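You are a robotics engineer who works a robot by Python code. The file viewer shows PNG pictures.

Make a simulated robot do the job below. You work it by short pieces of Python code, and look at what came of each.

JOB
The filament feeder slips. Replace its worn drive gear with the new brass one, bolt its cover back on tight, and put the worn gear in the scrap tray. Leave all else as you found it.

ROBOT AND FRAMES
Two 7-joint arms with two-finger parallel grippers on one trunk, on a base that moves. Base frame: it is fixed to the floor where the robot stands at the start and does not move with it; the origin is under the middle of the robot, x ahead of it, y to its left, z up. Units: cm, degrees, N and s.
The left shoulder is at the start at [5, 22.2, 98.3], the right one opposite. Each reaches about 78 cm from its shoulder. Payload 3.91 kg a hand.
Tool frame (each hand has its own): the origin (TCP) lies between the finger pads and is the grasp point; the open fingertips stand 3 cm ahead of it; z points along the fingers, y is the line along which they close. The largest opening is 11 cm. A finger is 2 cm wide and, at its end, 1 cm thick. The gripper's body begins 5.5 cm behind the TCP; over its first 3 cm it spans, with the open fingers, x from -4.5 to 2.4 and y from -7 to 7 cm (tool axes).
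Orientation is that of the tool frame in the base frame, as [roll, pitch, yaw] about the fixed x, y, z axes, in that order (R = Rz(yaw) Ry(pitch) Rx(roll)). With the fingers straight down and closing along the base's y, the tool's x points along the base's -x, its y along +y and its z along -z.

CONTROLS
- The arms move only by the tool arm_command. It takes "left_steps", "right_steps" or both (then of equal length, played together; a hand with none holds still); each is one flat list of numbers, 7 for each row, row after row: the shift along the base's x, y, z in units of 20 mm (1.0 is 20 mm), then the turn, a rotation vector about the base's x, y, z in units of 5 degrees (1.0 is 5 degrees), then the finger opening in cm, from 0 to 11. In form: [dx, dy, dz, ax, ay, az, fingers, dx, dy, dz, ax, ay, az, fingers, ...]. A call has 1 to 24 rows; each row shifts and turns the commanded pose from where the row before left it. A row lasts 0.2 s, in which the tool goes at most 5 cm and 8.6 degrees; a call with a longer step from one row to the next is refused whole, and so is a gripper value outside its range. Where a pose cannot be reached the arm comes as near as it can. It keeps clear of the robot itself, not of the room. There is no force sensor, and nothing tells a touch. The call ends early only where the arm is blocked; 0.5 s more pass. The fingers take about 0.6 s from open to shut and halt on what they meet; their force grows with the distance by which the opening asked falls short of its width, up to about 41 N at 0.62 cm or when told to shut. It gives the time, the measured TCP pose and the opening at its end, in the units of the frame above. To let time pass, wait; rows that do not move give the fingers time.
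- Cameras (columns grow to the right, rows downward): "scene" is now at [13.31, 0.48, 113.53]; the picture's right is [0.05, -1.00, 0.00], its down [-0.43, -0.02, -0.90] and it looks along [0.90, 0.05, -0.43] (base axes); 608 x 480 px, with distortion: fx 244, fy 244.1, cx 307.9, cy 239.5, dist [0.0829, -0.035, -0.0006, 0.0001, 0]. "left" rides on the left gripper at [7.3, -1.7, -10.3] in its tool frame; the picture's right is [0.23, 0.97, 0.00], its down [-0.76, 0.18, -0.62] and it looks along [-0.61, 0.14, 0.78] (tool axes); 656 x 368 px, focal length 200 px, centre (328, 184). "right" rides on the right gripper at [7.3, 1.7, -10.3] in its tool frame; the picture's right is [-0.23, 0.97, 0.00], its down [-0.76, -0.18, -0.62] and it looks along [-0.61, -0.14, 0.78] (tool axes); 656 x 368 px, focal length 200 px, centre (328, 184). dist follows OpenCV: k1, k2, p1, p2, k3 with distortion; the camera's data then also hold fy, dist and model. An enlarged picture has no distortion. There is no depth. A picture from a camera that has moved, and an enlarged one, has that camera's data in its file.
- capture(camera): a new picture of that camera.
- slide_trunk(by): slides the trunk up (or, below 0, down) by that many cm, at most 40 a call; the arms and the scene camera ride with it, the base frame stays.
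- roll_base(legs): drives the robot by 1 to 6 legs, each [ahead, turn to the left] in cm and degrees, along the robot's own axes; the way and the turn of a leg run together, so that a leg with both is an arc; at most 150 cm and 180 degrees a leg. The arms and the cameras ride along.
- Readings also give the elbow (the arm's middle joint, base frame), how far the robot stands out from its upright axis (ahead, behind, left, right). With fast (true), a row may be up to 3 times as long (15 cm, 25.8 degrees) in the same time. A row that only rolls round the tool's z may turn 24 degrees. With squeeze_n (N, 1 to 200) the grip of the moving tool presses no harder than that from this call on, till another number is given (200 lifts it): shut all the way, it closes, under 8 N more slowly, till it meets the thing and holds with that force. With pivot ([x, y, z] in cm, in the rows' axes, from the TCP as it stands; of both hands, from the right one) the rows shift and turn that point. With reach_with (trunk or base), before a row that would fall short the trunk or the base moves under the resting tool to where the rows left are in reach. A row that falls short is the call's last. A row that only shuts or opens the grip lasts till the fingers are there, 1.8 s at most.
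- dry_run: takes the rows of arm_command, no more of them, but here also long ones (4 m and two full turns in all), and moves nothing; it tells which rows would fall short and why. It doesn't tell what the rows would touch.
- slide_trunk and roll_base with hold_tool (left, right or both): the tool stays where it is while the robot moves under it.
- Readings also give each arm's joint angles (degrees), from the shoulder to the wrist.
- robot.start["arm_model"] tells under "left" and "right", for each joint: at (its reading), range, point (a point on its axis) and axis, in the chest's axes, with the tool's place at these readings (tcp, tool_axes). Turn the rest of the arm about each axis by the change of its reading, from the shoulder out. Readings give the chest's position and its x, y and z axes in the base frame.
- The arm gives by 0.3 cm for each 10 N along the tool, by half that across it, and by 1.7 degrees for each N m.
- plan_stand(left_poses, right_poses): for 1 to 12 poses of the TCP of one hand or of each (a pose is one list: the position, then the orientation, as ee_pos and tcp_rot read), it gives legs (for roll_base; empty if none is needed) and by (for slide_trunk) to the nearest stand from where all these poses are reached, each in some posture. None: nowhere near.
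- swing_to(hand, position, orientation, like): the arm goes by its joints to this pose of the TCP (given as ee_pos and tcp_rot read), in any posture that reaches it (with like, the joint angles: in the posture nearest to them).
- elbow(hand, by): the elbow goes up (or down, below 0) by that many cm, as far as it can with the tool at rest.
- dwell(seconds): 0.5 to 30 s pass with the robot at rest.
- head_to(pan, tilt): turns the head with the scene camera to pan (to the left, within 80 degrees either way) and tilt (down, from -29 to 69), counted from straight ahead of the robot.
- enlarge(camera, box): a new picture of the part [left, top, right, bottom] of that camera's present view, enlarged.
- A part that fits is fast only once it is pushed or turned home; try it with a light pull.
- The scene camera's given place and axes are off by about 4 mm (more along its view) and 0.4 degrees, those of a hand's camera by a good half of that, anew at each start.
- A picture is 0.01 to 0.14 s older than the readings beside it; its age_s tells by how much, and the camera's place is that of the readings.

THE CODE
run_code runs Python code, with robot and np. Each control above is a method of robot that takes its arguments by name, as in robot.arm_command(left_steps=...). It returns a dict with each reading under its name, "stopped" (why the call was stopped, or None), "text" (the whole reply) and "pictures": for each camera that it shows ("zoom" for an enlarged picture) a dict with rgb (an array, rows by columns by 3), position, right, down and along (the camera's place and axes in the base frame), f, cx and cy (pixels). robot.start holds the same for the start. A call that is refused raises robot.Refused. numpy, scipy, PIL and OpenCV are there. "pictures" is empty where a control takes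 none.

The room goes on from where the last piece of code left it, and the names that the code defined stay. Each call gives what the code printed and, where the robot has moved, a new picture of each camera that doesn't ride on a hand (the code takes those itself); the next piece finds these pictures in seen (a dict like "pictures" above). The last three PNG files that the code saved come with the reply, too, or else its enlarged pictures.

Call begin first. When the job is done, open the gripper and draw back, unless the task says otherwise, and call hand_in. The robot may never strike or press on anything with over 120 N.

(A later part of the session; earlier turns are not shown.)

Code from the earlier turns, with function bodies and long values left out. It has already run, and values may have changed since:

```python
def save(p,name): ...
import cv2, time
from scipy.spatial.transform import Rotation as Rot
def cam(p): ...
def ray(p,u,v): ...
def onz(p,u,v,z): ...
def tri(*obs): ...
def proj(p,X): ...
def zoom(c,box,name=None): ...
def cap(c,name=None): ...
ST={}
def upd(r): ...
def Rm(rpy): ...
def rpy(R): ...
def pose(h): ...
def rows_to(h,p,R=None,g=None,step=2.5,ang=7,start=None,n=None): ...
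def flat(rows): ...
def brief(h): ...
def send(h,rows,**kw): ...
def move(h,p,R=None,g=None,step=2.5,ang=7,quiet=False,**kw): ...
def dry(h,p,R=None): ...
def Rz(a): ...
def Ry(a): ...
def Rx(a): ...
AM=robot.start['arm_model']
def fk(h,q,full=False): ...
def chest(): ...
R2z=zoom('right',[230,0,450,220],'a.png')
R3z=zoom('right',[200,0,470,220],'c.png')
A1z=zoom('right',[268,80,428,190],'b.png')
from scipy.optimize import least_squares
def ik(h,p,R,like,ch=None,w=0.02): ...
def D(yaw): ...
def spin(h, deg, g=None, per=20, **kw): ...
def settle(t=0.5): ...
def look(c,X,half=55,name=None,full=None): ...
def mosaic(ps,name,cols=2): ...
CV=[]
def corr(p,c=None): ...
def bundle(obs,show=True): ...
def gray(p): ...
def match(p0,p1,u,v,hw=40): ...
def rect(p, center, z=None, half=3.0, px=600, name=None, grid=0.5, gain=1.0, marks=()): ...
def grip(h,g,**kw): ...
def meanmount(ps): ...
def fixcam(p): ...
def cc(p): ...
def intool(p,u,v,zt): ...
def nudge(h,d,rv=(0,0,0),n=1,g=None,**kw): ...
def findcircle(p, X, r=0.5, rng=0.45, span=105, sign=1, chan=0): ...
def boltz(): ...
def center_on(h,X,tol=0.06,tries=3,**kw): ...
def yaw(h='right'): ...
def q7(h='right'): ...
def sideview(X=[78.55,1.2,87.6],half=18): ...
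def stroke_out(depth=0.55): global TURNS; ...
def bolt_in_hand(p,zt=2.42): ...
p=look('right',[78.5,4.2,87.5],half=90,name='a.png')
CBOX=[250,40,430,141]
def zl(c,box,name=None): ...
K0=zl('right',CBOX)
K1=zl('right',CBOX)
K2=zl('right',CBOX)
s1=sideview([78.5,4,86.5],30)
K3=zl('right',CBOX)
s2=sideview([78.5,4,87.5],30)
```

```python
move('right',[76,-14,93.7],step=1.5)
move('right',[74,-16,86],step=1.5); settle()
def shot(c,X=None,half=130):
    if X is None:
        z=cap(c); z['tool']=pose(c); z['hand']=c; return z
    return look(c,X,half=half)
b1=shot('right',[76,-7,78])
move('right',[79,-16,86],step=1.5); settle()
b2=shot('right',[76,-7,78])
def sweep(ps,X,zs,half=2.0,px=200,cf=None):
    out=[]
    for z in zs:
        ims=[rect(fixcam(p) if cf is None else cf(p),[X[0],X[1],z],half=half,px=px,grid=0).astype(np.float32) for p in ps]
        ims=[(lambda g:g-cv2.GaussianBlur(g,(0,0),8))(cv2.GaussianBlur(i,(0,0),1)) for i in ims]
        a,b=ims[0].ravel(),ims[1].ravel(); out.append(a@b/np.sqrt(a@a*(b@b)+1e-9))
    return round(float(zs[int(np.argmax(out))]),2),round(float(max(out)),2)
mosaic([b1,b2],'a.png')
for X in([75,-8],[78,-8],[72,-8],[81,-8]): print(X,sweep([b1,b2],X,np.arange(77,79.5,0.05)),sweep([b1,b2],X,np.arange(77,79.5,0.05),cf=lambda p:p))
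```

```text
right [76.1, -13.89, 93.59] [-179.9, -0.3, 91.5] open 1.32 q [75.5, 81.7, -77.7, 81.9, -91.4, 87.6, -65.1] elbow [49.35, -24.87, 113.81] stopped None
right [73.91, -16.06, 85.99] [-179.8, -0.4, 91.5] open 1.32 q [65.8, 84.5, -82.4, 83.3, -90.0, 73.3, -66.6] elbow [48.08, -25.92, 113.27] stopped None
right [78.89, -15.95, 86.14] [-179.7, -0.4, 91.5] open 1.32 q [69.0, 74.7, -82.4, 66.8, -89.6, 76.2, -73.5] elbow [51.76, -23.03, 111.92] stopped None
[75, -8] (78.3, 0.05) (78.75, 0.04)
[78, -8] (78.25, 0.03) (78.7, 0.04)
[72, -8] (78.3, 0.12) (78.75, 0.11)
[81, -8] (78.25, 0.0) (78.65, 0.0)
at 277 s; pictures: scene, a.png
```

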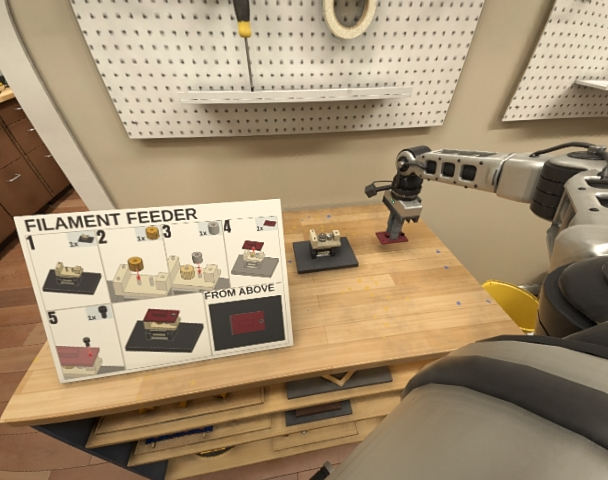

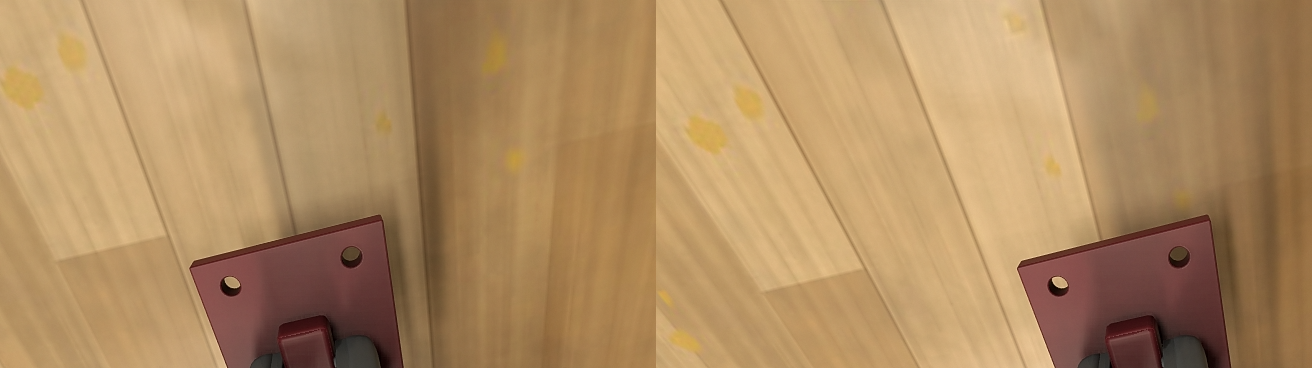

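```python
for uv in[(411,223),(439,265),(490,201),(499,233),(349,277),(315,297),(489,355)]: print('A1z',uv,onz(A1z,*uv,78.1))
for uv in[(22,89),(72,52),(384,123),(515,160),(495,55)]: print('b1',uv,onz(cc(b1),*uv,78.1))
for uv in[(51,134),(93,102),(396,165),(30,340)]: print('b2',uv,onz(cc(b2),*uv,78.1))
print('CV0',onz(corr(CV[0]),100,143,78.1),onz(corr(CV[0]),608,358,78.1),onz(corr(CV[0]),59,78,78.1))
print('CV2',onz(corr(CV[2]),207,346,78.1),onz(corr(CV[2]),223,358,78.1)); print('CV3',onz(corr(CV[3]),26,281,78.1),onz(corr(CV[3]),168,143,78.1))
print('K0',onz(cc(K0),630,281,78.1),onz(cc(K0),611,299,78.1),onz(cc(K0),500,48,78.1))
```

```text
A1z (411, 223) [68.475 -3.861 78.1  ]
A1z (439, 265) [65.795 -5.026 78.1  ]
A1z (490, 201) [68.807 -7.587 78.1  ]
A1z (499, 233) [66.978 -7.984 78.1  ]
A1z (349, 277) [66.094 -0.506 78.1  ]
A1z (315, 297) [65.267  1.401 78.1  ]
A1z (489, 355) [59.272 -7.371 78.1  ]
b1 (22, 89) [66.847 -7.727 78.1  ]
b1 (72, 52) [68.687 -7.254 78.1  ]
b1 (384, 123) [ 77.045 -10.647  78.1  ]
b1 (515, 160) [ 80.908 -12.409  78.1  ]
b1 (495, 55) [80.265 -9.693 78.1  ]
b2 (51, 134) [66.813 -7.7   78.1  ]
b2 (93, 102) [68.631 -7.256 78.1  ]
b2 (396, 165) [ 76.977 -10.633  78.1  ]
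b2 (30, 340) [ 61.053 -13.442  78.1  ]
CV0 [77.821 13.911 78.1  ] [66.075 -0.481 78.1  ] [79.948 14.128 78.1  ]
CV2 [88.109  0.401 78.1  ] [88.725  0.853 78.1  ]
CV3 [92.036 12.144 78.1  ] [84.898  7.631 78.1  ]
K0 [88.78   0.966 78.1  ] [88.245  0.493 78.1  ] [84.988  7.935 78.1  ]
at 277 s; pictures: none, as the robot has not moved
```

```python
A1c=dict(A1z); A1c['tool']=(np.array([77.95,1.22,96.87]),Rm([-179.8,0,0.1])); A1c['hand']='right'
for f in(cc,corr):
    print(tri((f(A1c),490,201),(f(b1),72,52),(f(b2),93,102)))
    print(tri((f(A1c),499,233),(f(b1),22,89),(f(b2),51,134)))
    print(tri((f(CV[2]),207,346),(f(K0),611,299)))
    print(tri((f(CV[3]),168,143),(f(K0),500,48)))
```

```text
(array([69.069, -7.35 , 78.807]), [0.114, 0.114, 0.038])
(array([67.242, -7.777, 78.71 ]), [0.09, 0.096, 0.045])
(array([88.284,  0.416, 77.839]), [0.063, 0.063])
(array([85.145,  7.863, 77.632]), [0.054, 0.054])
(array([68.967, -7.269, 78.888]), [0.119, 0.07, 0.05])
(array([67.154, -7.694, 78.801]), [0.096, 0.051, 0.045])
(array([88.354,  0.366, 77.697]), [0.006, 0.006])
(array([85.056,  7.914, 77.554]), [0.004, 0.004])
at 277 s; pictures: none, as the robot has not moved
```

```python
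move('right',[74,-15,83.3],D(91.5),step=1.0); settle()
ims=[]
for z in(83.3,82.8,82.3):
    if z<83.3: nudge('right',[0,0,-0.5],n=2); settle()
    brief('right'); ims.append(look('scene',[74,-17,79.5],half=20))
mosaic(ims,'a.png',cols=3)
```

```text
right [73.77, -14.84, 83.1] [-179.8, 0.2, 91.5] open 1.32 q [63.5, 81.4, -84.7, 81.9, -91.1, 69.0, -64.6] elbow [49.15, -24.89, 112.47] stopped None
right [73.79, -14.87, 83.1] [-179.8, 0.2, 91.5] open 1.32 q [63.5, 81.4, -84.7, 81.8, -91.1, 69.0, -64.7] elbow [49.15, -24.89, 112.47] stopped None
right [74.11, -14.95, 82.73] [-179.8, 0.2, 91.5] open 1.32 q [63.1, 80.9, -84.8, 81.0, -91.0, 68.4, -65.1] elbow [49.4, -24.94, 112.5] stopped None
right [74.13, -14.99, 82.22] [-179.8, 0.2, 91.5] open 1.32 q [62.5, 80.5, -85.1, 80.5, -90.9, 67.7, -65.2] elbow [49.28, -24.84, 112.39] stopped None
at 281 s; pictures: scene, a.png
```

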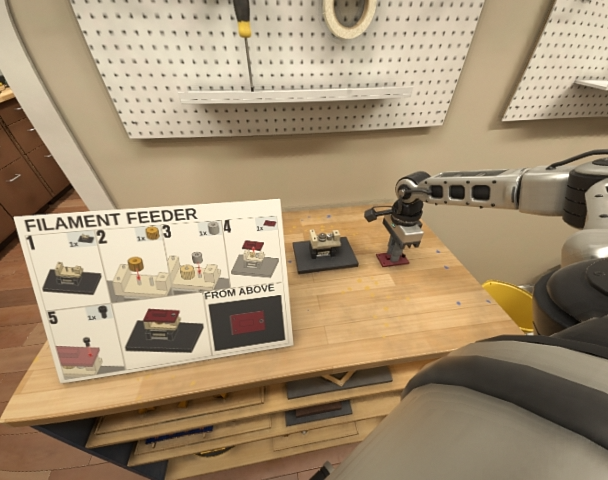

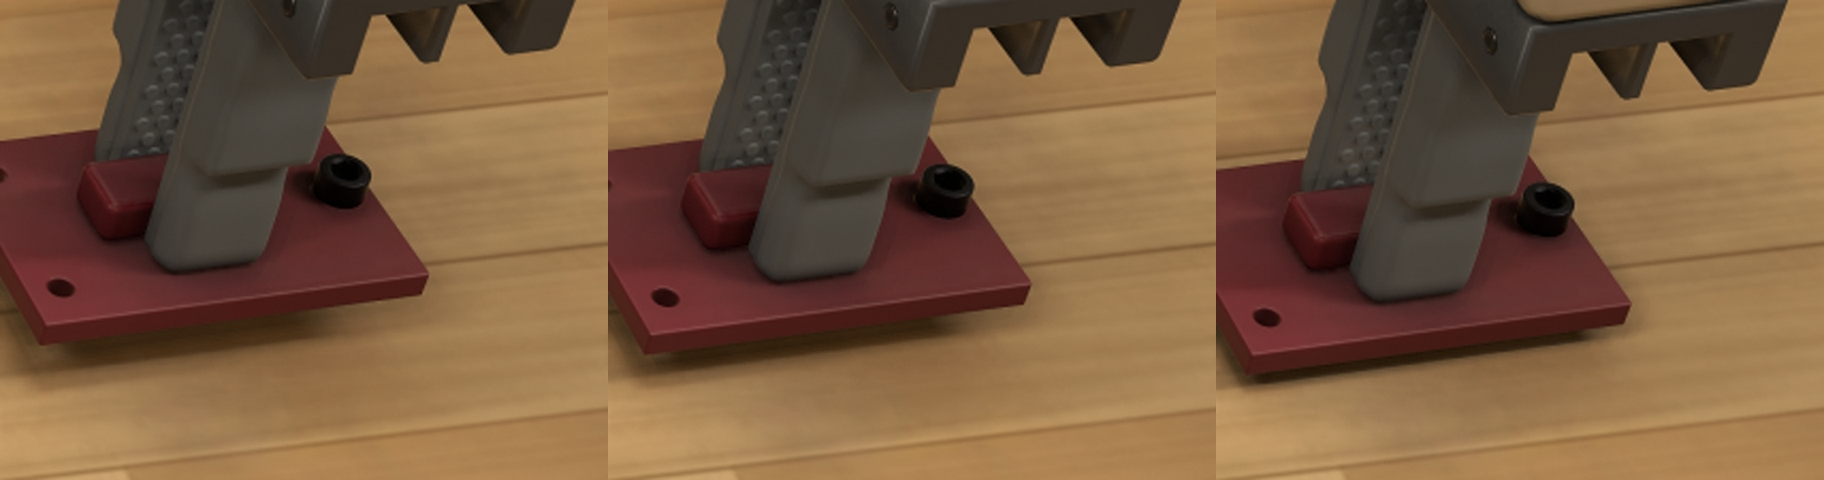

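```python
ims=[]
for k in range(3):
    nudge('right',[0,0,-0.27],n=2); settle()
    brief('right'); ims.append(look('scene',[74,-17,79.5],half=20))
mosaic(ims,'a.png',cols=3)
```

```text
right [74.06, -15.04, 81.9] [-179.8, 0.2, 91.5] open 1.32 q [62.3, 80.3, -85.2, 80.2, -90.9, 67.3, -65.2] elbow [49.61, -24.86, 112.06] stopped None
right [74.05, -14.99, 81.66] [-179.9, 0.2, 91.5] open 1.32 q [61.9, 80.1, -85.3, 80.0, -90.9, 66.7, -65.2] elbow [49.44, -24.76, 112.08] stopped None
right [74.05, -14.99, 81.66] [-179.9, 0.2, 91.5] open 1.32 q [61.8, 80.0, -85.3, 79.8, -90.9, 66.7, -65.3] elbow [49.71, -24.48, 112.07] stopped None
at 285 s; pictures: scene, a.png
```

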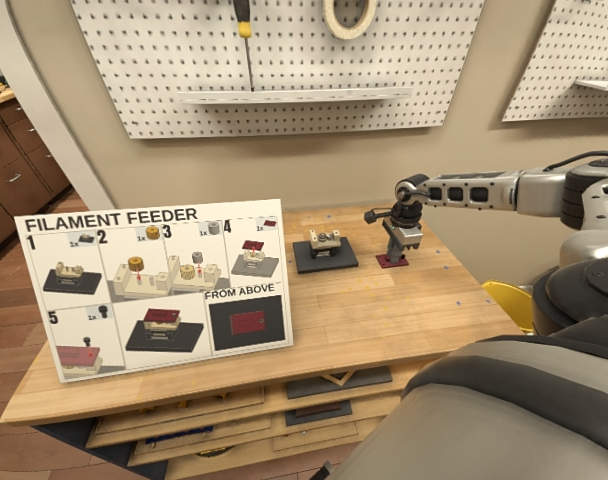

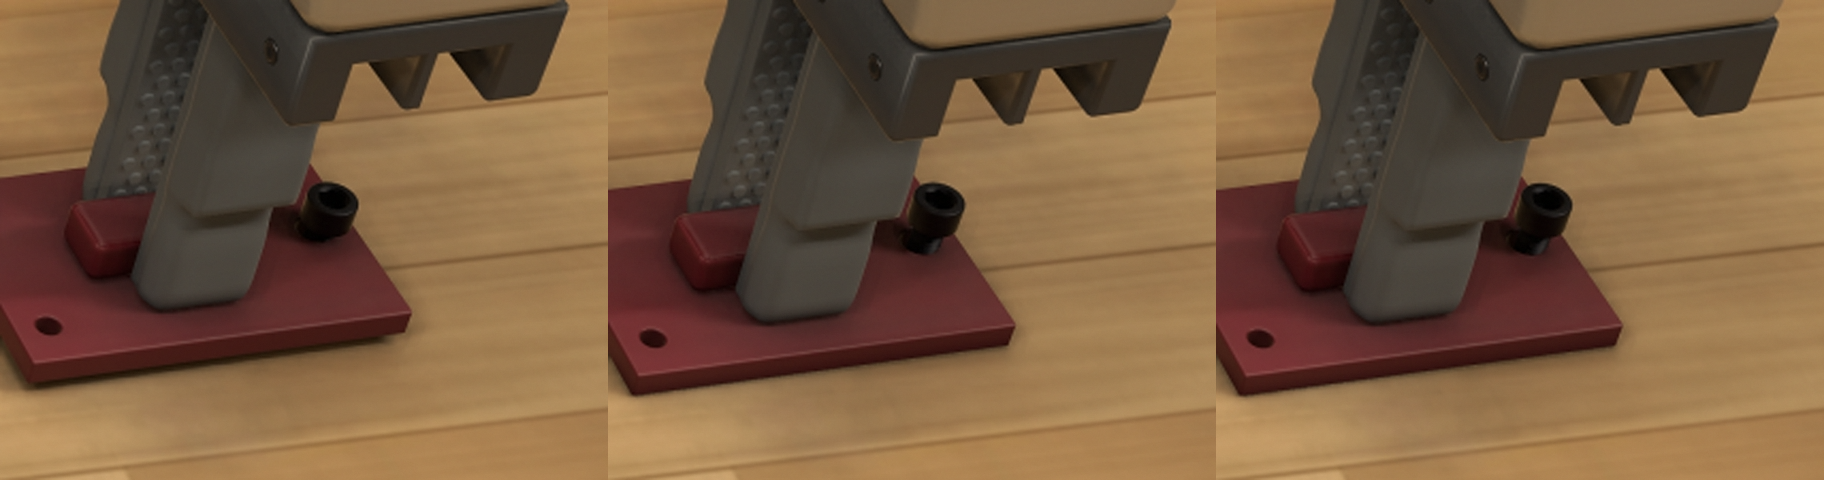

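```python
nudge('right',[0,0,0.15]); COVERPARK=pose('right')
grip('right',2.6); nudge('right',[0,0,3],n=3); move('right',[74,-15,93],step=2.5,quiet=True)
s=look('scene',[74,-17,79.5],half=20,name='c.png')
grip('right',4.0)
move('right',[78.5,4.5,92],D(91.7)); settle()
G1=look('right',[78.5,4.2,86],half=80)
spin('right',-180); settle(); G2=look('right',[78.5,4.2,86],half=80)
spin('right',90); settle(); G3=look('right',[78.5,4.2,86],half=80)
spin('right',180); settle(); G4=look('right',[78.5,4.2,86],half=80)
mosaic([G1,G2,G3,G4],'a.png')
mosaic([rect(fixcam(p),[78.5,4.0,86.0],half=3.6,px=576,gain=1.3) for p in(G1,G2,G3,G4)],'b.png')
```

```text
right opening 2.6
right opening 4.0
right [78.74, 4.42, 92.01] [179.7, 0.0, 91.4] open 4.0 q [78.5, 56.8, -80.2, 77.5, -96.3, 88.6, -44.8] elbow [57.26, -15.01, 111.93] stopped None
at 298 s; pictures: scene, c.png, a.png, b.png
```

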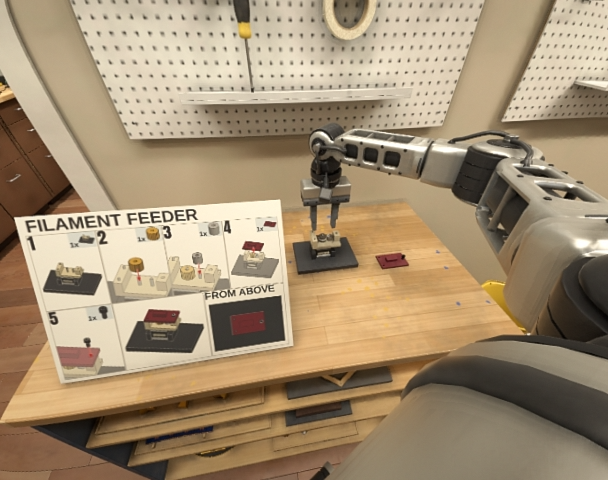

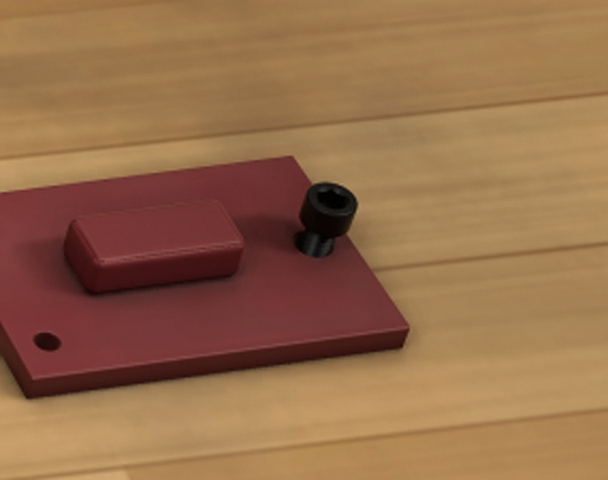

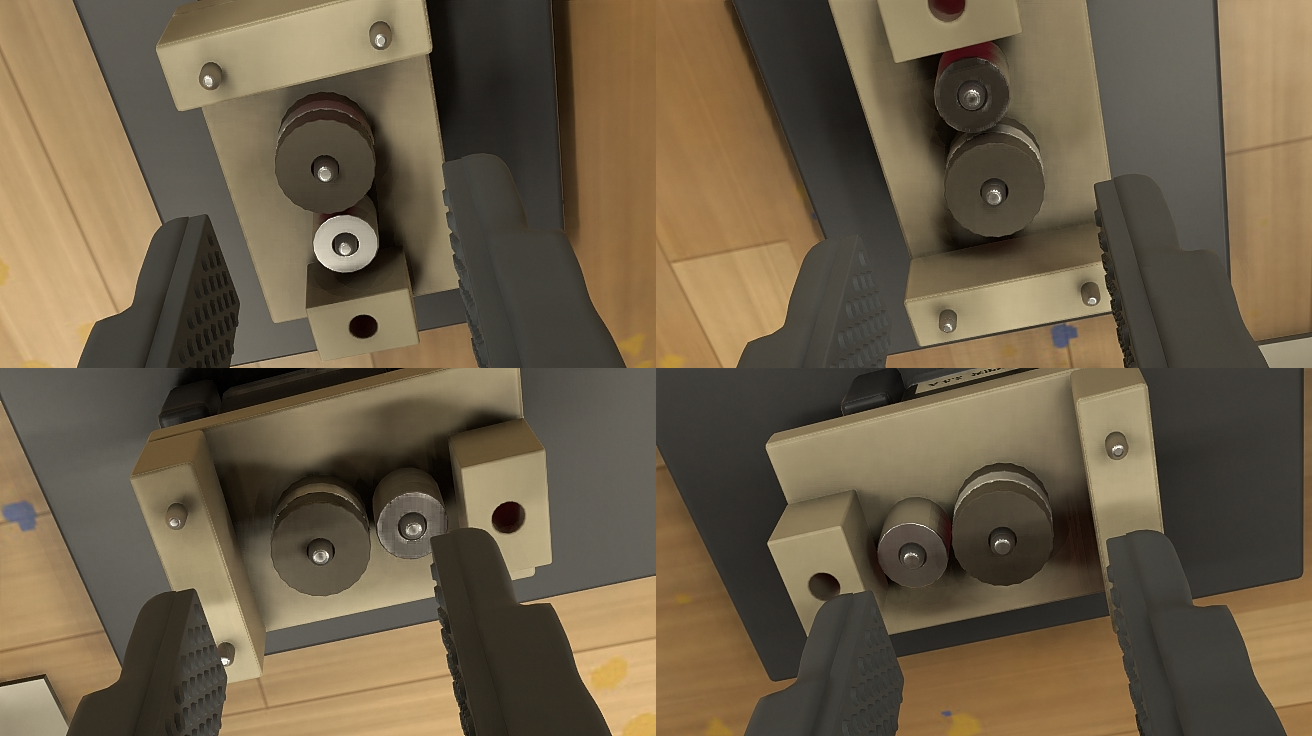

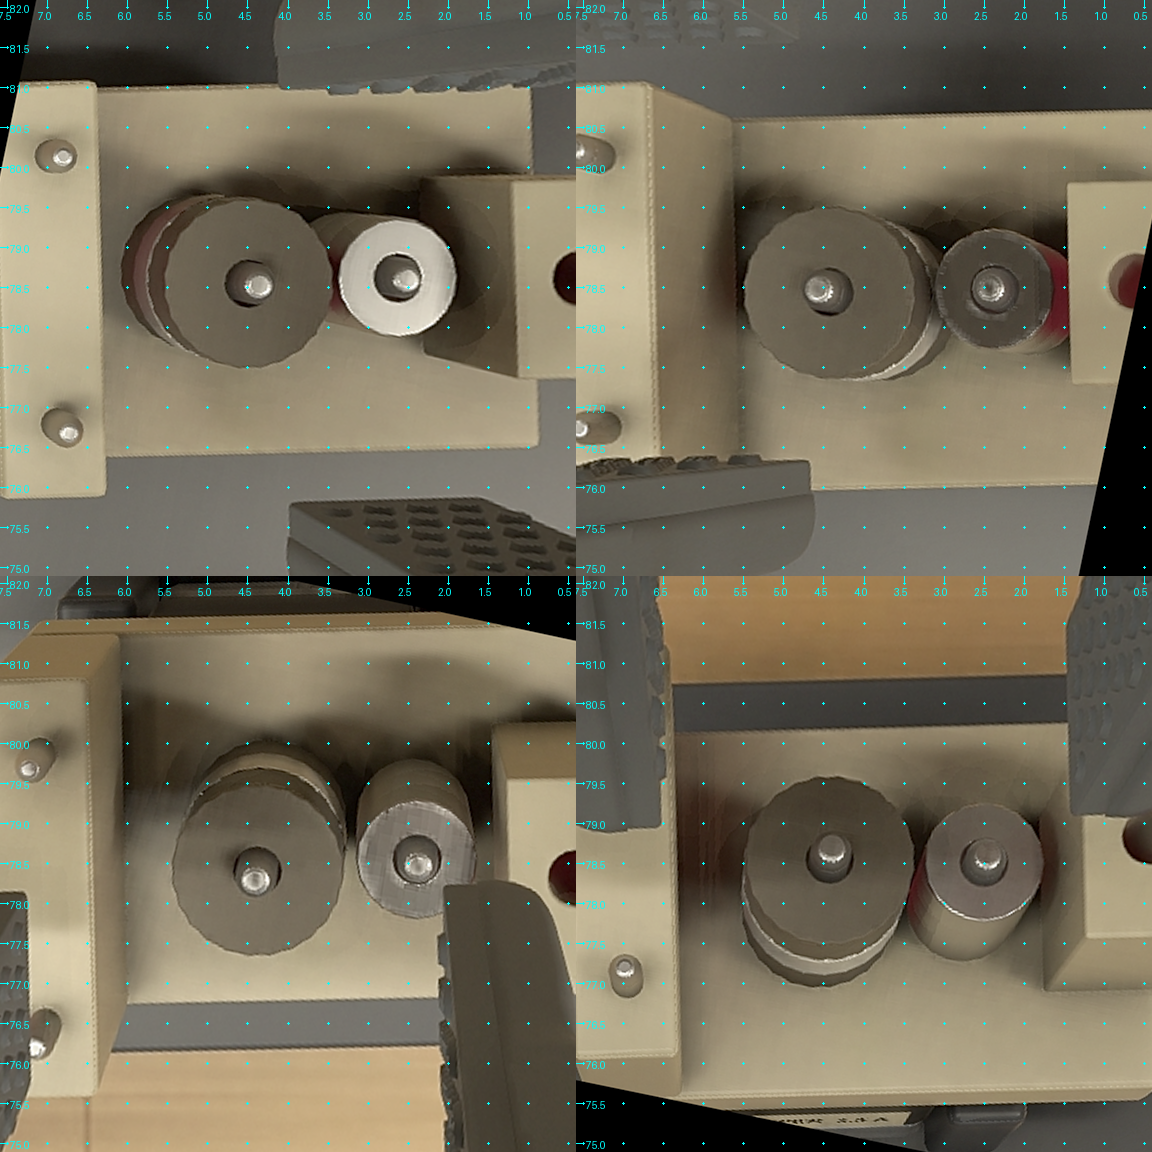

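```python
g1,g2,g3,g4=[cc(p) for p in(G1,G2,G3,G4)]
SH,e=tri((g1,325,173),(g2,994-656,194),(g3,320,556-368),(g4,1002-656,547-368)); print('shaft',SH,e)
print('idler shaft',tri((g1,345,247),(g2,972-656,98),(g3,413,530-368),(g4,911-656,561-368)))
PINF,e=tri((g1,380,36),(g2,948-656,328),(g3,175,520-368)); print(PINF,e)
PINN,e=tri((g1,209,80),(g2,1092-656,301),(g3,226,662-368),(g4,1118-656,450-368)); print(PINN,e)
HOLE,e=tri((g1,363,326),(g3,508,517-368),(g4,824-656,586-368)); print(HOLE,e)
print('floor corner',tri((g1,275,321),(g4,770-656,447-368)))
spin('right',-90); grip('right',3.2)
move('right',[78.48,4.43,89.6],D(91.7)); settle()
GEAR=np.array([78.48,4.43,86.0])
p=look('right',GEAR,half=55,name='a.png'); rect(fixcam(p),GEAR,half=2,px=480,gain=1.3,marks=[p['tool'][0]],name='b.png'); brief('right')
```

```text
shaft [78.507  4.427 86.273] [0.097, 0.079, 0.079, 0.076]
idler shaft (array([78.554,  2.45 , 86.002]), [0.114, 0.066, 0.102, 0.078])
[80.078  7.077 86.819] [0.09, 0.044, 0.097]
[76.813  6.953 86.964] [0.131, 0.061, 0.109, 0.041]
[78.616  0.561 86.429] [0.086, 0.115, 0.033]
floor corner (array([76.221, -0.159, 84.366]), [0.011, 0.011])
right opening 3.28
right [78.17, 4.34, 89.84] [179.8, 0.4, 92.0] open 3.21 q [77.6, 57.1, -82.4, 78.4, -96.4, 86.0, -44.5] elbow [57.41, -15.03, 111.05] stopped None
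right [78.18, 4.32, 89.85] [179.8, 0.4, 92.0] open 3.21 q [77.6, 57.1, -82.4, 78.4, -96.4, 86.0, -44.5] elbow [57.41, -15.03, 111.05] stopped None
at 302 s; pictures: scene, a.png, b.png
```

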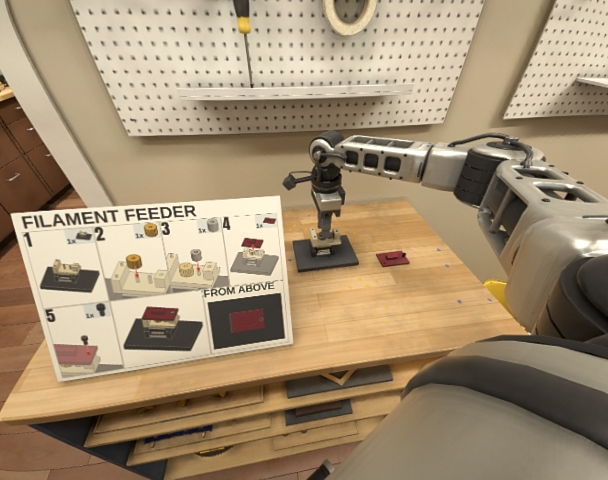

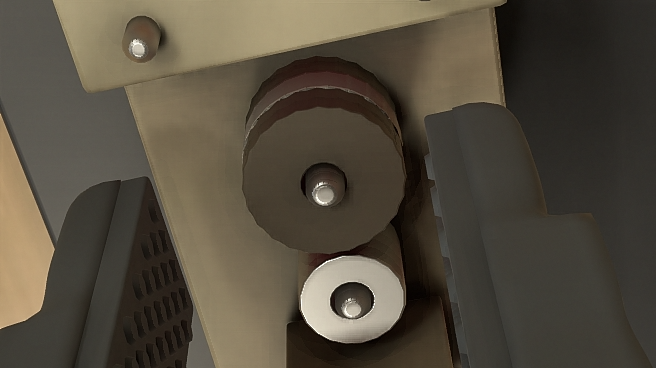

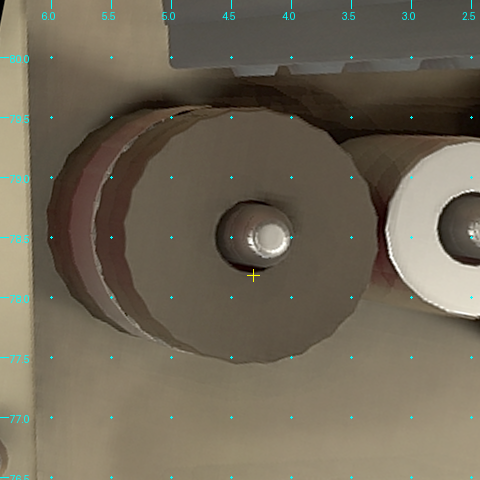

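```python
nudge('right',[0.32,0.05,0]); nudge('right',[0,0,-1.9],n=4); settle(); brief('right')
GBOX=[273,95,383,157]
W0=zl('right',GBOX)
grip('right',0,squeeze_n=25); settle(); brief('right'); GEAR0=pose('right'); W1=zl('right',GBOX)
nudge('right',[0,0,0.8],n=4); settle(); brief('right'); W2=zl('right',GBOX)
mosaic([W0,W1,W2],'a.png'); save(sideview([78.5,4,86],25),'b.png')
```

```text
right [78.66, 4.58, 87.87] [179.8, 0.4, 92.0] open 3.21 q [75.7, 55.8, -82.9, 76.1, -97.1, 83.6, -45.4] elbow [57.52, -14.73, 110.37] stopped None
right opening 1.94
right [78.63, 4.58, 87.87] [179.9, 0.3, 92.0] open 1.94 q [75.7, 55.7, -82.9, 75.9, -96.9, 83.7, -45.5] elbow [57.55, -14.79, 110.4] stopped None
right [78.47, 4.62, 88.49] [179.9, 0.3, 92.0] open 1.94 q [76.4, 55.9, -82.6, 76.3, -96.7, 84.7, -45.4] elbow [57.5, -14.92, 110.59] stopped None
at 307 s; pictures: scene, a.png, b.png
```

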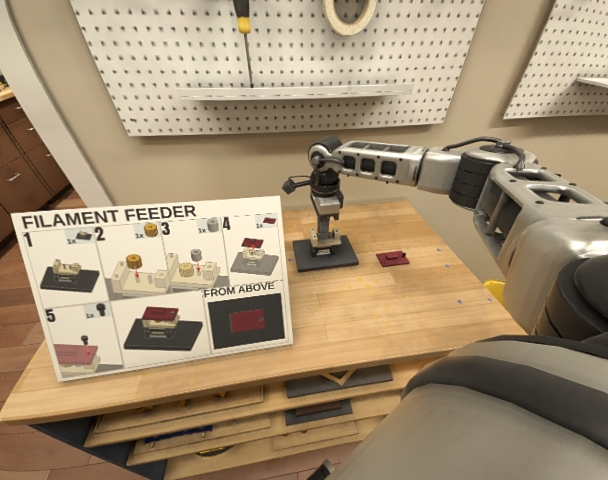

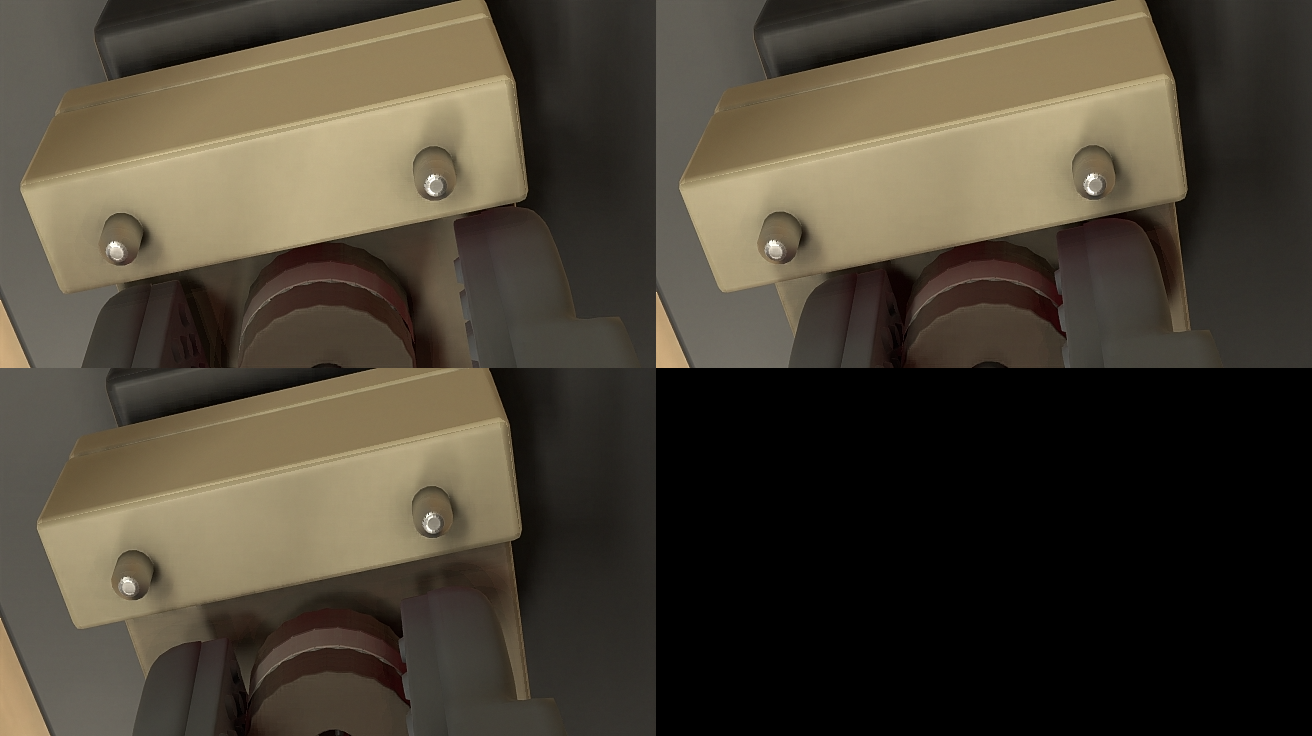

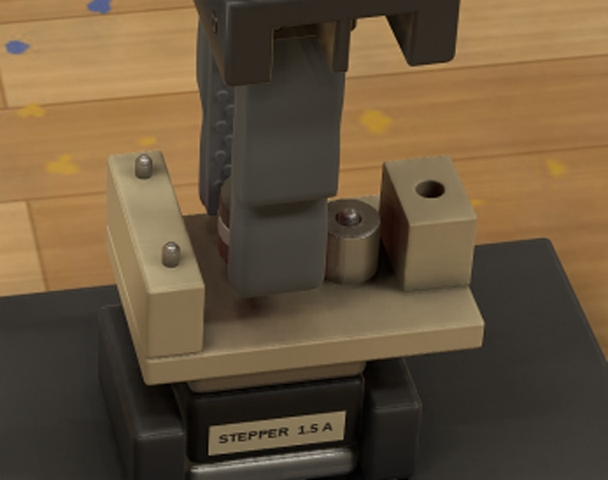

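```python
nudge('right',[0,0,1.6],n=6); settle(); W3=look('right',[78.5,4.43,86.5],half=55); brief('right')
nudge('right',[0,0,2.5],n=4); settle(); W4=look('right',[78.5,4.43,86.5],half=55); brief('right')
mosaic([W3,W4],'a.png'); save(sideview([78.5,4,86],25),'b.png')
```

```text
right [78.58, 4.53, 90.23] [179.7, 0.5, 92.0] open 1.94 q [78.0, 56.4, -81.9, 77.2, -96.4, 86.8, -45.1] elbow [57.17, -15.0, 110.84] stopped None
right [78.56, 4.53, 92.8] [179.7, 0.5, 92.0] open 1.94 q [80.3, 56.8, -80.9, 77.9, -95.7, 90.0, -44.9] elbow [57.7, -14.83, 112.06] stopped None
at 311 s; pictures: scene, a.png, b.png
```

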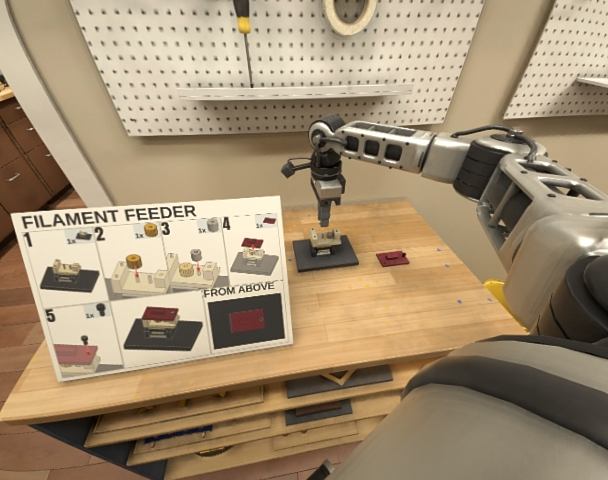

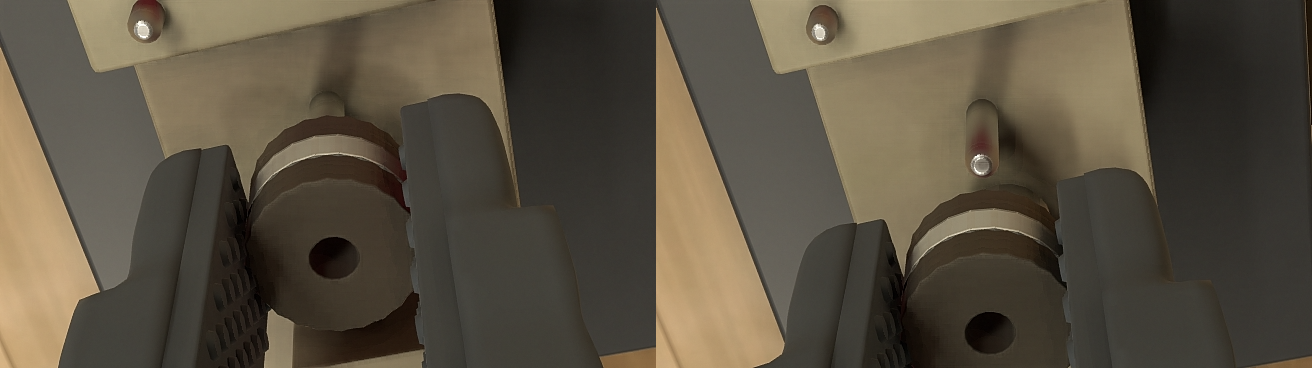

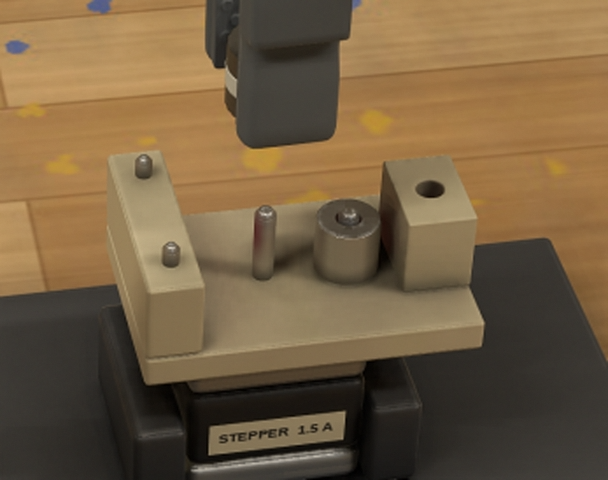

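```python
move('right',[80,3,100],D(45),quiet=True); move('right',[82,3,100],D(0)); settle()
B1=shot('right'); save(B1,'a.png')
move('right',[82,3,92],D(-40)); settle()
B2=shot('right'); save(B2,'b.png')
move('right',[78,0,100],D(0))
def chestat(x,y,th,z): return np.array([x,y,z],float),Rz(th)
def segdist(a,b,c,d):
    t=np.linspace(0,1,40)[:,None]; A=a+(b-a)*t; Bp=c+(d-c)*np.linspace(0,1,90)[:,None]
    return float(np.min(np.linalg.norm(A[:,None]-Bp[None],axis=-1)))
CT=(np.array([68.6,15.3,104.6]),np.array([68.0,58,104.6])); CR=(np.array([68.6,15.3,104.6]),np.array([55,16,78.]))
def clear(h,q,ch=None):
    c,C=ch if ch is not None else chest()
    P,R,pts,_=fk(h,q,True); S,E,W=[C@pts[i]+c for i in(1,3,5)]; T=C@P+c
    return [round(min(segdist(a,b,*CT),segdist(a,b,*CR)),1) for a,b in((S,E),(E,W),(W,T))]
def family(h,p,R,ch,like):
    out=[]
    for q3 in(-145,-135,-120,-105,-90,-75):
        c,C=ch; pl=C.T@(np.array(p,float)-c); Rl=C.T@R; rg=np.array(AM[h]['range'],float)
        def f(x):
            q=np.insert(x,2,q3); P,RR=fk(h,q); return np.r_[(P-pl)*3,Rot.from_matrix(RR@Rl.T).as_rotvec(degrees=True)]
        s=least_squares(f,np.delete(np.array(like,float),2),bounds=(np.delete(rg[:,0],2),np.delete(rg[:,1],2)))
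        q=np.insert(s.x,2,q3); _,_,pts,_=fk(h,q,True)
        if np.linalg.norm(s.fun)<0.3: print('   ',q.round(0),'elbow',(C@pts[3]+c).round(0),'clear',clear(h,q,ch))
for ch in(chestat(17.5,45,60,123.5),chestat(17.5,48,45,123.5)):
    for p in([81.5,43.5,108],[81.5,43.5,95],[81.5,43.5,81.8],[82,21.6,82.5]):
        print(ch[0],p); family('right',p,D(0),ch,[100,60,-120,60,-80,80,40])
```

```text
right [82.04, 2.95, 99.93] [-179.9, -0.1, -0.1] open 1.94 q [88.2, 52.8, -78.1, 65.2, -95.4, 99.1, 38.4] elbow [58.66, -13.25, 114.51] stopped None
right [82.05, 3.04, 92.02] [179.9, -0.3, -40.0] open 1.94 q [78.9, 53.0, -78.4, 65.7, -97.4, 89.8, 78.3] elbow [58.19, -13.38, 111.63] stopped None
right [77.97, -0.21, 100.12] [-179.9, 0.0, -0.1] open 1.94 q [85.6, 63.4, -75.2, 80.7, -93.7, 100.2, 43.1] elbow [55.42, -17.83, 114.28] stopped None
[ 17.5  45.  123.5] [81.5, 43.5, 108]
    [ 155.  104. -135.   94. -102.  110.   54.] elbow [ 64.  23. 118.] clear [13.8, 13.8, 13.7]
    [ 134.  101. -120.   94.  -97.  104.   55.] elbow [ 64.  22. 120.] clear [16.2, 16.2, 13.7]
    [ 116.   99. -105.   94.  -93.  101.   55.] elbow [ 64.  21. 122.] clear [17.8, 17.8, 13.7]
    [ 98.  99. -90.  94. -91.  98.  55.] elbow [ 64.  21. 123.] clear [19.2, 19.1, 13.7]
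    [ 80.  99. -75.  94. -88.  95.  55.] elbow [ 64.  21. 125.] clear [20.5, 20.4, 13.7]
[ 17.5  45.  123.5] [81.5, 43.5, 95]
    [ 137.  103. -145.   92. -100.   82.   55.] elbow [ 63.  21. 118.] clear [14.8, 12.3, 13.3]
    [ 122.   99. -135.   92.  -95.   77.   55.] elbow [ 64.  22. 120.] clear [16.6, 13.4, 13.3]
    [ 104.   97. -120.   92.  -92.   74.   55.] elbow [ 64.  22. 122.] clear [18.0, 14.1, 13.3]
    [  87.   96. -105.   92.  -90.   72.   55.] elbow [ 64.  22. 123.] clear [18.9, 14.5, 13.3]
    [ 70.  96. -90.  92. -88.  70.  55.] elbow [ 65.  22. 124.] clear [19.7, 14.8, 13.3]
    [ 53.  96. -75.  92. -87.  68.  55.] elbow [ 65.  23. 125.] clear [20.5, 15.0, 13.3]
[ 17.5  45.  123.5] [81.5, 43.5, 81.8]
    [  94.   79. -145.   77.  -74.   41.   51.] elbow [ 68.  30. 122.] clear [17.7, 9.1, 13.8]
    [  86.   80. -135.   77.  -77.   43.   52.] elbow [ 68.  29. 122.] clear [17.1, 8.9, 13.8]
    [  74.   82. -120.   77.  -80.   45.   52.] elbow [ 67.  28. 121.] clear [16.3, 8.6, 13.8]
    [  61.   82. -105.   77.  -83.   47.   53.] elbow [ 67.  28. 120.] clear [15.7, 8.3, 13.8]
    [ 49.  83. -90.  77. -85.  49.  53.] elbow [ 67.  27. 120.] clear [15.2, 8.1, 13.8]
    [ 36.  82. -75.  77. -87.  51.  53.] elbow [ 66.  27. 119.] clear [14.6, 7.8, 13.8]
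[ 17.5  45.  123.5] [82, 21.6, 82.5]
    [ 100.  107. -145.   68.  -72.   47.   15.] elbow [ 61.  18. 121.] clear [17.9, 6.7, 13.8]
    [  76.  100. -135.   68.  -55.   39.   10.] elbow [ 63.  20. 123.] clear [19.3, 8.0, 13.8]
    [  55.   98. -120.   68.  -46.   36.    5.] elbow [ 64.  21. 124.] clear [19.9, 8.5, 13.8]
    [  36.   97. -105.   68.  -39.   34.    2.] elbow [ 64.  22. 124.] clear [20.2, 8.8, 13.8]
    [ 18.  96. -90.  68. -34.  33.  -1.] elbow [ 65.  23. 125.] clear [20.4, 9.0, 13.8]
    [ -1.  97. -75.  68. -28.  32.  -4.] elbow [ 65.  24. 125.] clear [20.6, 9.2, 13.8]
[ 17.5  48.  123.5] [81.5, 43.5, 108]
    [ 138.   71. -145.   86.  -75.   82.   52.] elbow [ 62.  22. 130.] clear [26.4, 24.3, 13.7]
    [ 131.   74. -135.   86.  -79.   86.   53.] elbow [ 63.  22. 129.] clear [25.0, 23.6, 13.7]
    [ 120.   76. -120.   86.  -83.   89.   53.] elbow [ 63.  22. 127.] clear [23.2, 22.4, 13.7]
    [ 108.   77. -105.   86.  -86.   93.   54.] elbow [ 63.  22. 126.] clear [21.8, 21.4, 13.7]
    [ 95.  77. -90.  86. -89.  95.  54.] elbow [ 63.  22. 124.] clear [20.5, 20.3, 13.7]
    [ 83.  77. -75.  86. -92.  98.  54.] elbow [ 63.  22. 123.] clear [19.2, 19.1, 13.7]
[ 17.5  48.  123.5] [81.5, 43.5, 95]
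    [ 116.   68. -145.   83.  -76.   61.   52.] elbow [ 64.  25. 127.] clear [23.1, 15.5, 13.3]
    [ 110.   71. -135.   83.  -80.   65.   53.] elbow [ 64.  24. 126.] clear [21.8, 15.2, 13.3]
    [  99.   74. -120.   83.  -85.   69.   53.] elbow [ 64.  23. 124.] clear [20.1, 14.7, 13.3]
    [  87.   75. -105.   83.  -89.   73.   53.] elbow [ 63.  23. 123.] clear [18.6, 14.1, 13.3]
    [ 76.  75. -90.  83. -92.  76.  53.] elbow [ 63.  22. 121.] clear [17.4, 13.6, 13.3]
    [ 64.  75. -75.  83. -95.  79.  53.] elbow [ 63.  22. 120.] clear [16.1, 12.9, 13.3]
[ 17.5  48.  123.5] [81.5, 43.5, 81.8]
    [  90.   56. -145.   68.  -62.   41.   44.] elbow [ 66.  31. 122.] clear [17.5, 8.5, 13.8]
    [  86.   59. -135.   68.  -70.   45.   46.] elbow [ 66.  30. 121.] clear [16.4, 8.1, 13.8]
    [  77.   62. -120.   68.  -79.   50.   48.] elbow [ 65.  28. 119.] clear [14.9, 7.4, 13.8]
    [  68.   64. -105.   68.  -86.   54.   49.] elbow [ 65.  27. 118.] clear [13.5, 6.6, 13.8]
    [ 59.  65. -90.  68. -92.  59.  49.] elbow [ 64.  26. 116.] clear [12.1, 5.7, 13.8]
    [ 49.  64. -75.  68. -98.  63.  49.] elbow [ 63.  26. 114.] clear [10.9, 4.7, 13.8]
[ 17.5  48.  123.5] [82, 21.6, 82.5]
    [  89.   81. -145.   62.  -55.   43.   11.] elbow [ 62.  19. 122.] clear [18.5, 7.3, 13.8]
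    [  82.   82. -135.   62.  -59.   45.   12.] elbow [ 61.  19. 121.] clear [18.3, 7.0, 13.8]
    [  70.   83. -120.   62.  -63.   46.   14.] elbow [ 61.  18. 121.] clear [18.0, 6.8, 13.8]
    [  58.   84. -105.   62.  -67.   48.   14.] elbow [ 60.  18. 120.] clear [17.7, 6.5, 13.8]
    [ 45.  84. -90.  62. -69.  49.  15.] elbow [ 60.  18. 120.] clear [17.5, 6.3, 13.8]
    [ 32.  84. -75.  62. -72.  50.  16.] elbow [ 60.  17. 119.] clear [17.2, 6.0, 13.8]
at 318 s; pictures: scene, a.png, b.png
```

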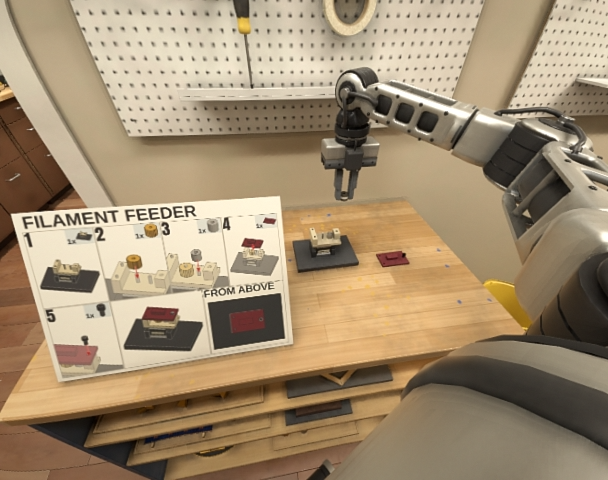

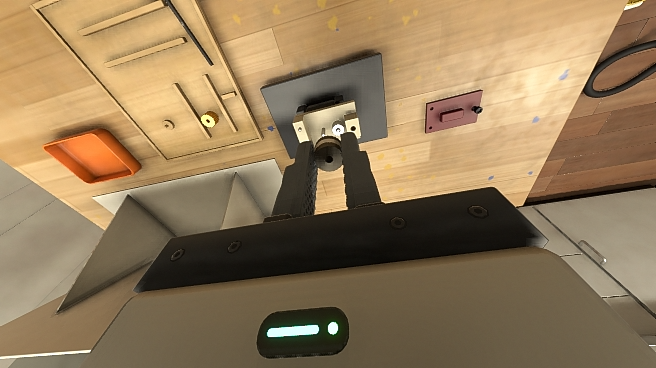

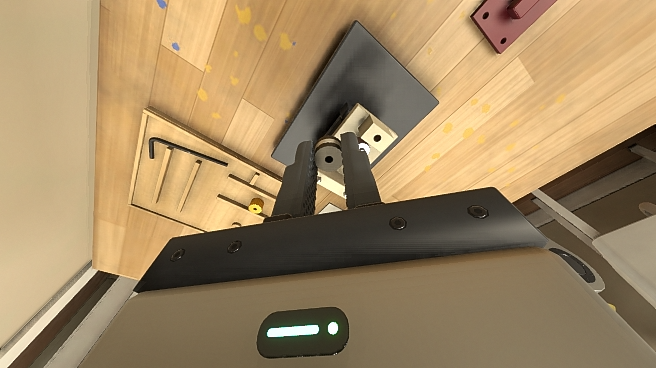

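```python
move('right',[68,-8,104],D(0))
upd(robot.slide_trunk(by=7.5)); print(ST['chest position'],ST['trunk travel left (down, up)'])
move('left',[38,38,118],D(40)); upd(robot.elbow(hand='left',by=-10)); brief('left'); print(ST['stands out'])
upd(robot.head_to(pan=79,tilt=25)); V1=cap('scene','a.png'); print(V1['position'],V1['along'])
upd(robot.head_to(pan=35,tilt=35)); V2=cap('scene','b.png')
```

```text
right [67.96, -8.08, 103.89] [-179.9, 0.2, 0.2] open 1.94 q [85.8, 87.1, -70.0, 105.9, -85.4, 105.2, 45.6] elbow [47.53, -26.57, 115.26] stopped None
[16.82, 16.1, 122.26] [-46.4, 1.9]
left [38.19, 38.04, 117.88] [-179.7, 0.0, 40.0] open 10.98 q [-35.2, 146.9, 65.5, 124.8, -47.2, 75.6, 89.6] elbow [18.53, 58.65, 142.53] stopped None
left [38.12, 38.11, 118.04] [-179.9, 0.0, 40.2] open 10.98 q [-64.4, 142.7, 96.1, 125.1, -60.8, 95.5, 104.1] elbow [23.74, 62.94, 133.24] stopped None
[43.7, 29.3, 44.7, 57.5]
[ 17.77  26.86 137.54] [-0.241  0.874 -0.423]
at 329 s; pictures: scene, a.png, b.png
```

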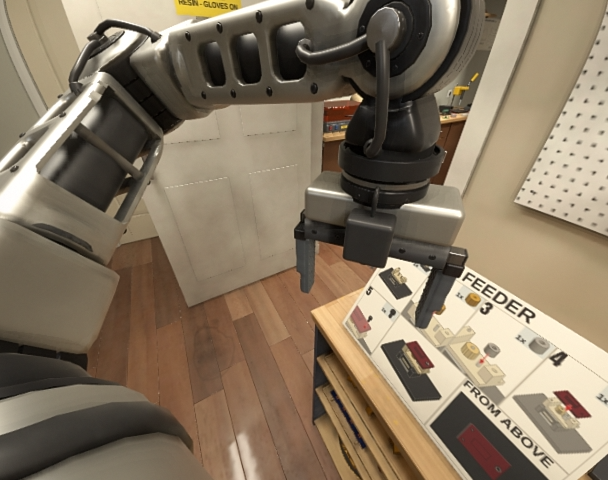

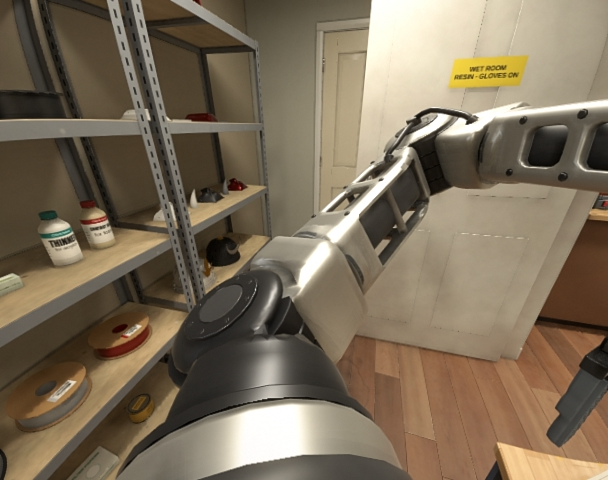

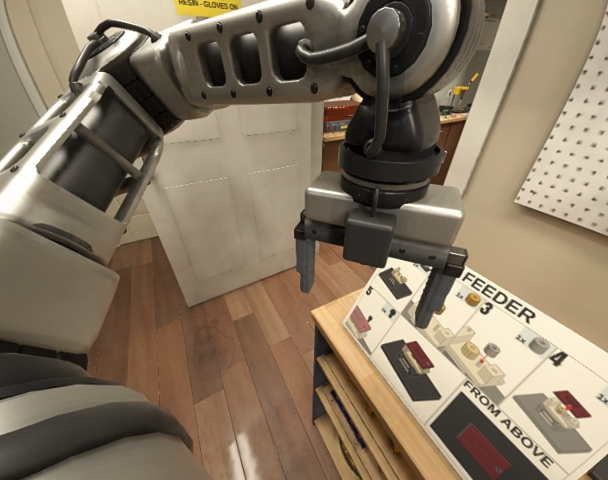

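```python
print('door',onz(V2,190,305,0),onz(V2,298,268,0),onz(V1,517,358,0),onz(V1,362,335,0))
print('rack',onz(R2z,182,163,0),onz(R2z,72,153,0),onz(R3z,445,148,0))
print('table legs',onz(R2z,420,147,0),onz(R2z,582,155,0),onz(R3z,500,67,0))
print('bench FL',onz(V2,312,311,78))
```

```text
door [  8.034 166.093   0.   ] [ 90.554 164.146   0.   ] [115.76  173.921   0.   ] [ 20.082 164.836   0.   ]
rack [-60.209 110.379   0.   ] [-60.631 197.074   0.   ] [-60.133  14.697   0.   ]
table legs [-41.265 -13.027   0.   ] [-40.695 -63.285   0.   ] [-41.499 -14.497   0.   ]
bench FL [47.875 66.093 78.   ]
at 329 s; pictures: none, as the robot has not moved
```

```python
move('right',[70,-6,115],D(0))
def base(): return np.array(ST['robot x, y, heading'],float)
def drive(x,y,th,back=False):
    b=base(); d=np.array([x,y])-b[:2]; a=np.degrees(np.arctan2(d[1],d[0])); L=float(np.linalg.norm(d))
    if back: a+=180; L=-L
    w=lambda v:float((v+180)%360-180)
    r=upd(robot.roll_base(legs=[[0,w(a-b[2])],[L,0]])); print('base',base(),r['stopped'])
    r=upd(robot.roll_base(legs=[[0,w(th-base()[2])]])); print('base',base(),r['stopped'],ST['chest position'])
drive(17.0,45,60)
brief('right'); print(clear('right',ST['right_joint angles']))
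upd(robot.head_to(pan=-62,tilt=35));
```

```text
right [70.18, -5.94, 114.79] [-180.0, -0.2, 0.1] open 1.94 q [89.2, 78.9, -66.9, 99.3, -86.5, 111.8, 47.3] elbow [50.41, -23.98, 123.04] stopped None
base [16.93 44.96 89.4 ] None
base [16.43 45.47 60.1 ] None [16.87, 45.2, 122.26]
right [73.54, 56.68, 114.86] [-179.9, -0.2, 33.8] open 1.94 q [89.1, 78.8, -66.8, 99.3, -86.5, 111.9, 47.3] elbow [67.42, 30.67, 123.1] stopped None
[18.4, 18.4, 11.6]
at 339 s; pictures: scene
```

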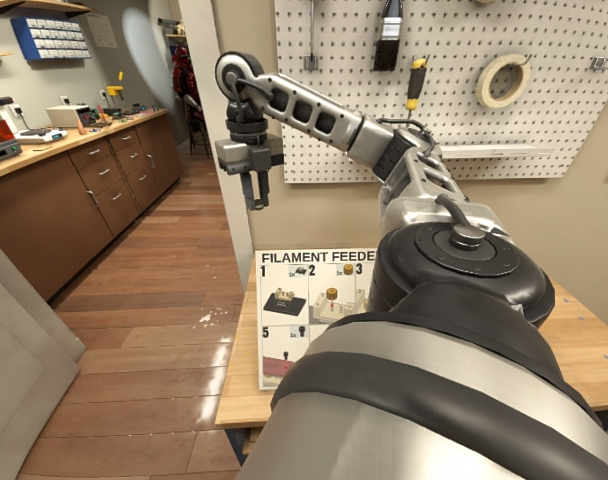

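```python
def chk(h='right'): print('   clear',clear(h,ST[h+'_joint angles']))
move('right',[81.5,44,113],D(0)); chk()
move('right',[81.5,44,102],D(0)); chk(); settle()
T1=shot('right'); save(T1,'a.png')
move('right',[81.5,44,93],D(0)); chk(); settle()
T2=shot('right'); save(T2,'b.png'); T2z=look('right',[80,45,79],half=120,name='c.png')
```

```text
right [81.49, 44.08, 112.93] [179.6, 0.0, -0.2] open 1.94 q [84.5, 95.2, -66.6, 90.0, -89.8, 108.1, 55.2] elbow [64.04, 22.58, 123.29] stopped None
   clear [19.1, 19.1, 15.7]
right [81.66, 43.87, 102.06] [-180.0, 0.1, 0.3] open 1.94 q [73.8, 98.5, -78.7, 92.8, -87.8, 85.2, 54.1] elbow [63.55, 21.29, 123.26] stopped None
   clear [19.4, 17.9, 13.3]
right [81.4, 44.05, 92.91] [-179.9, 0.0, -0.2] open 1.94 q [65.4, 94.4, -87.1, 89.6, -87.8, 68.5, 55.0] elbow [64.38, 23.53, 122.6] stopped None
   clear [18.4, 13.1, 13.2]
at 345 s; pictures: scene, a.png, b.png, c.png
```

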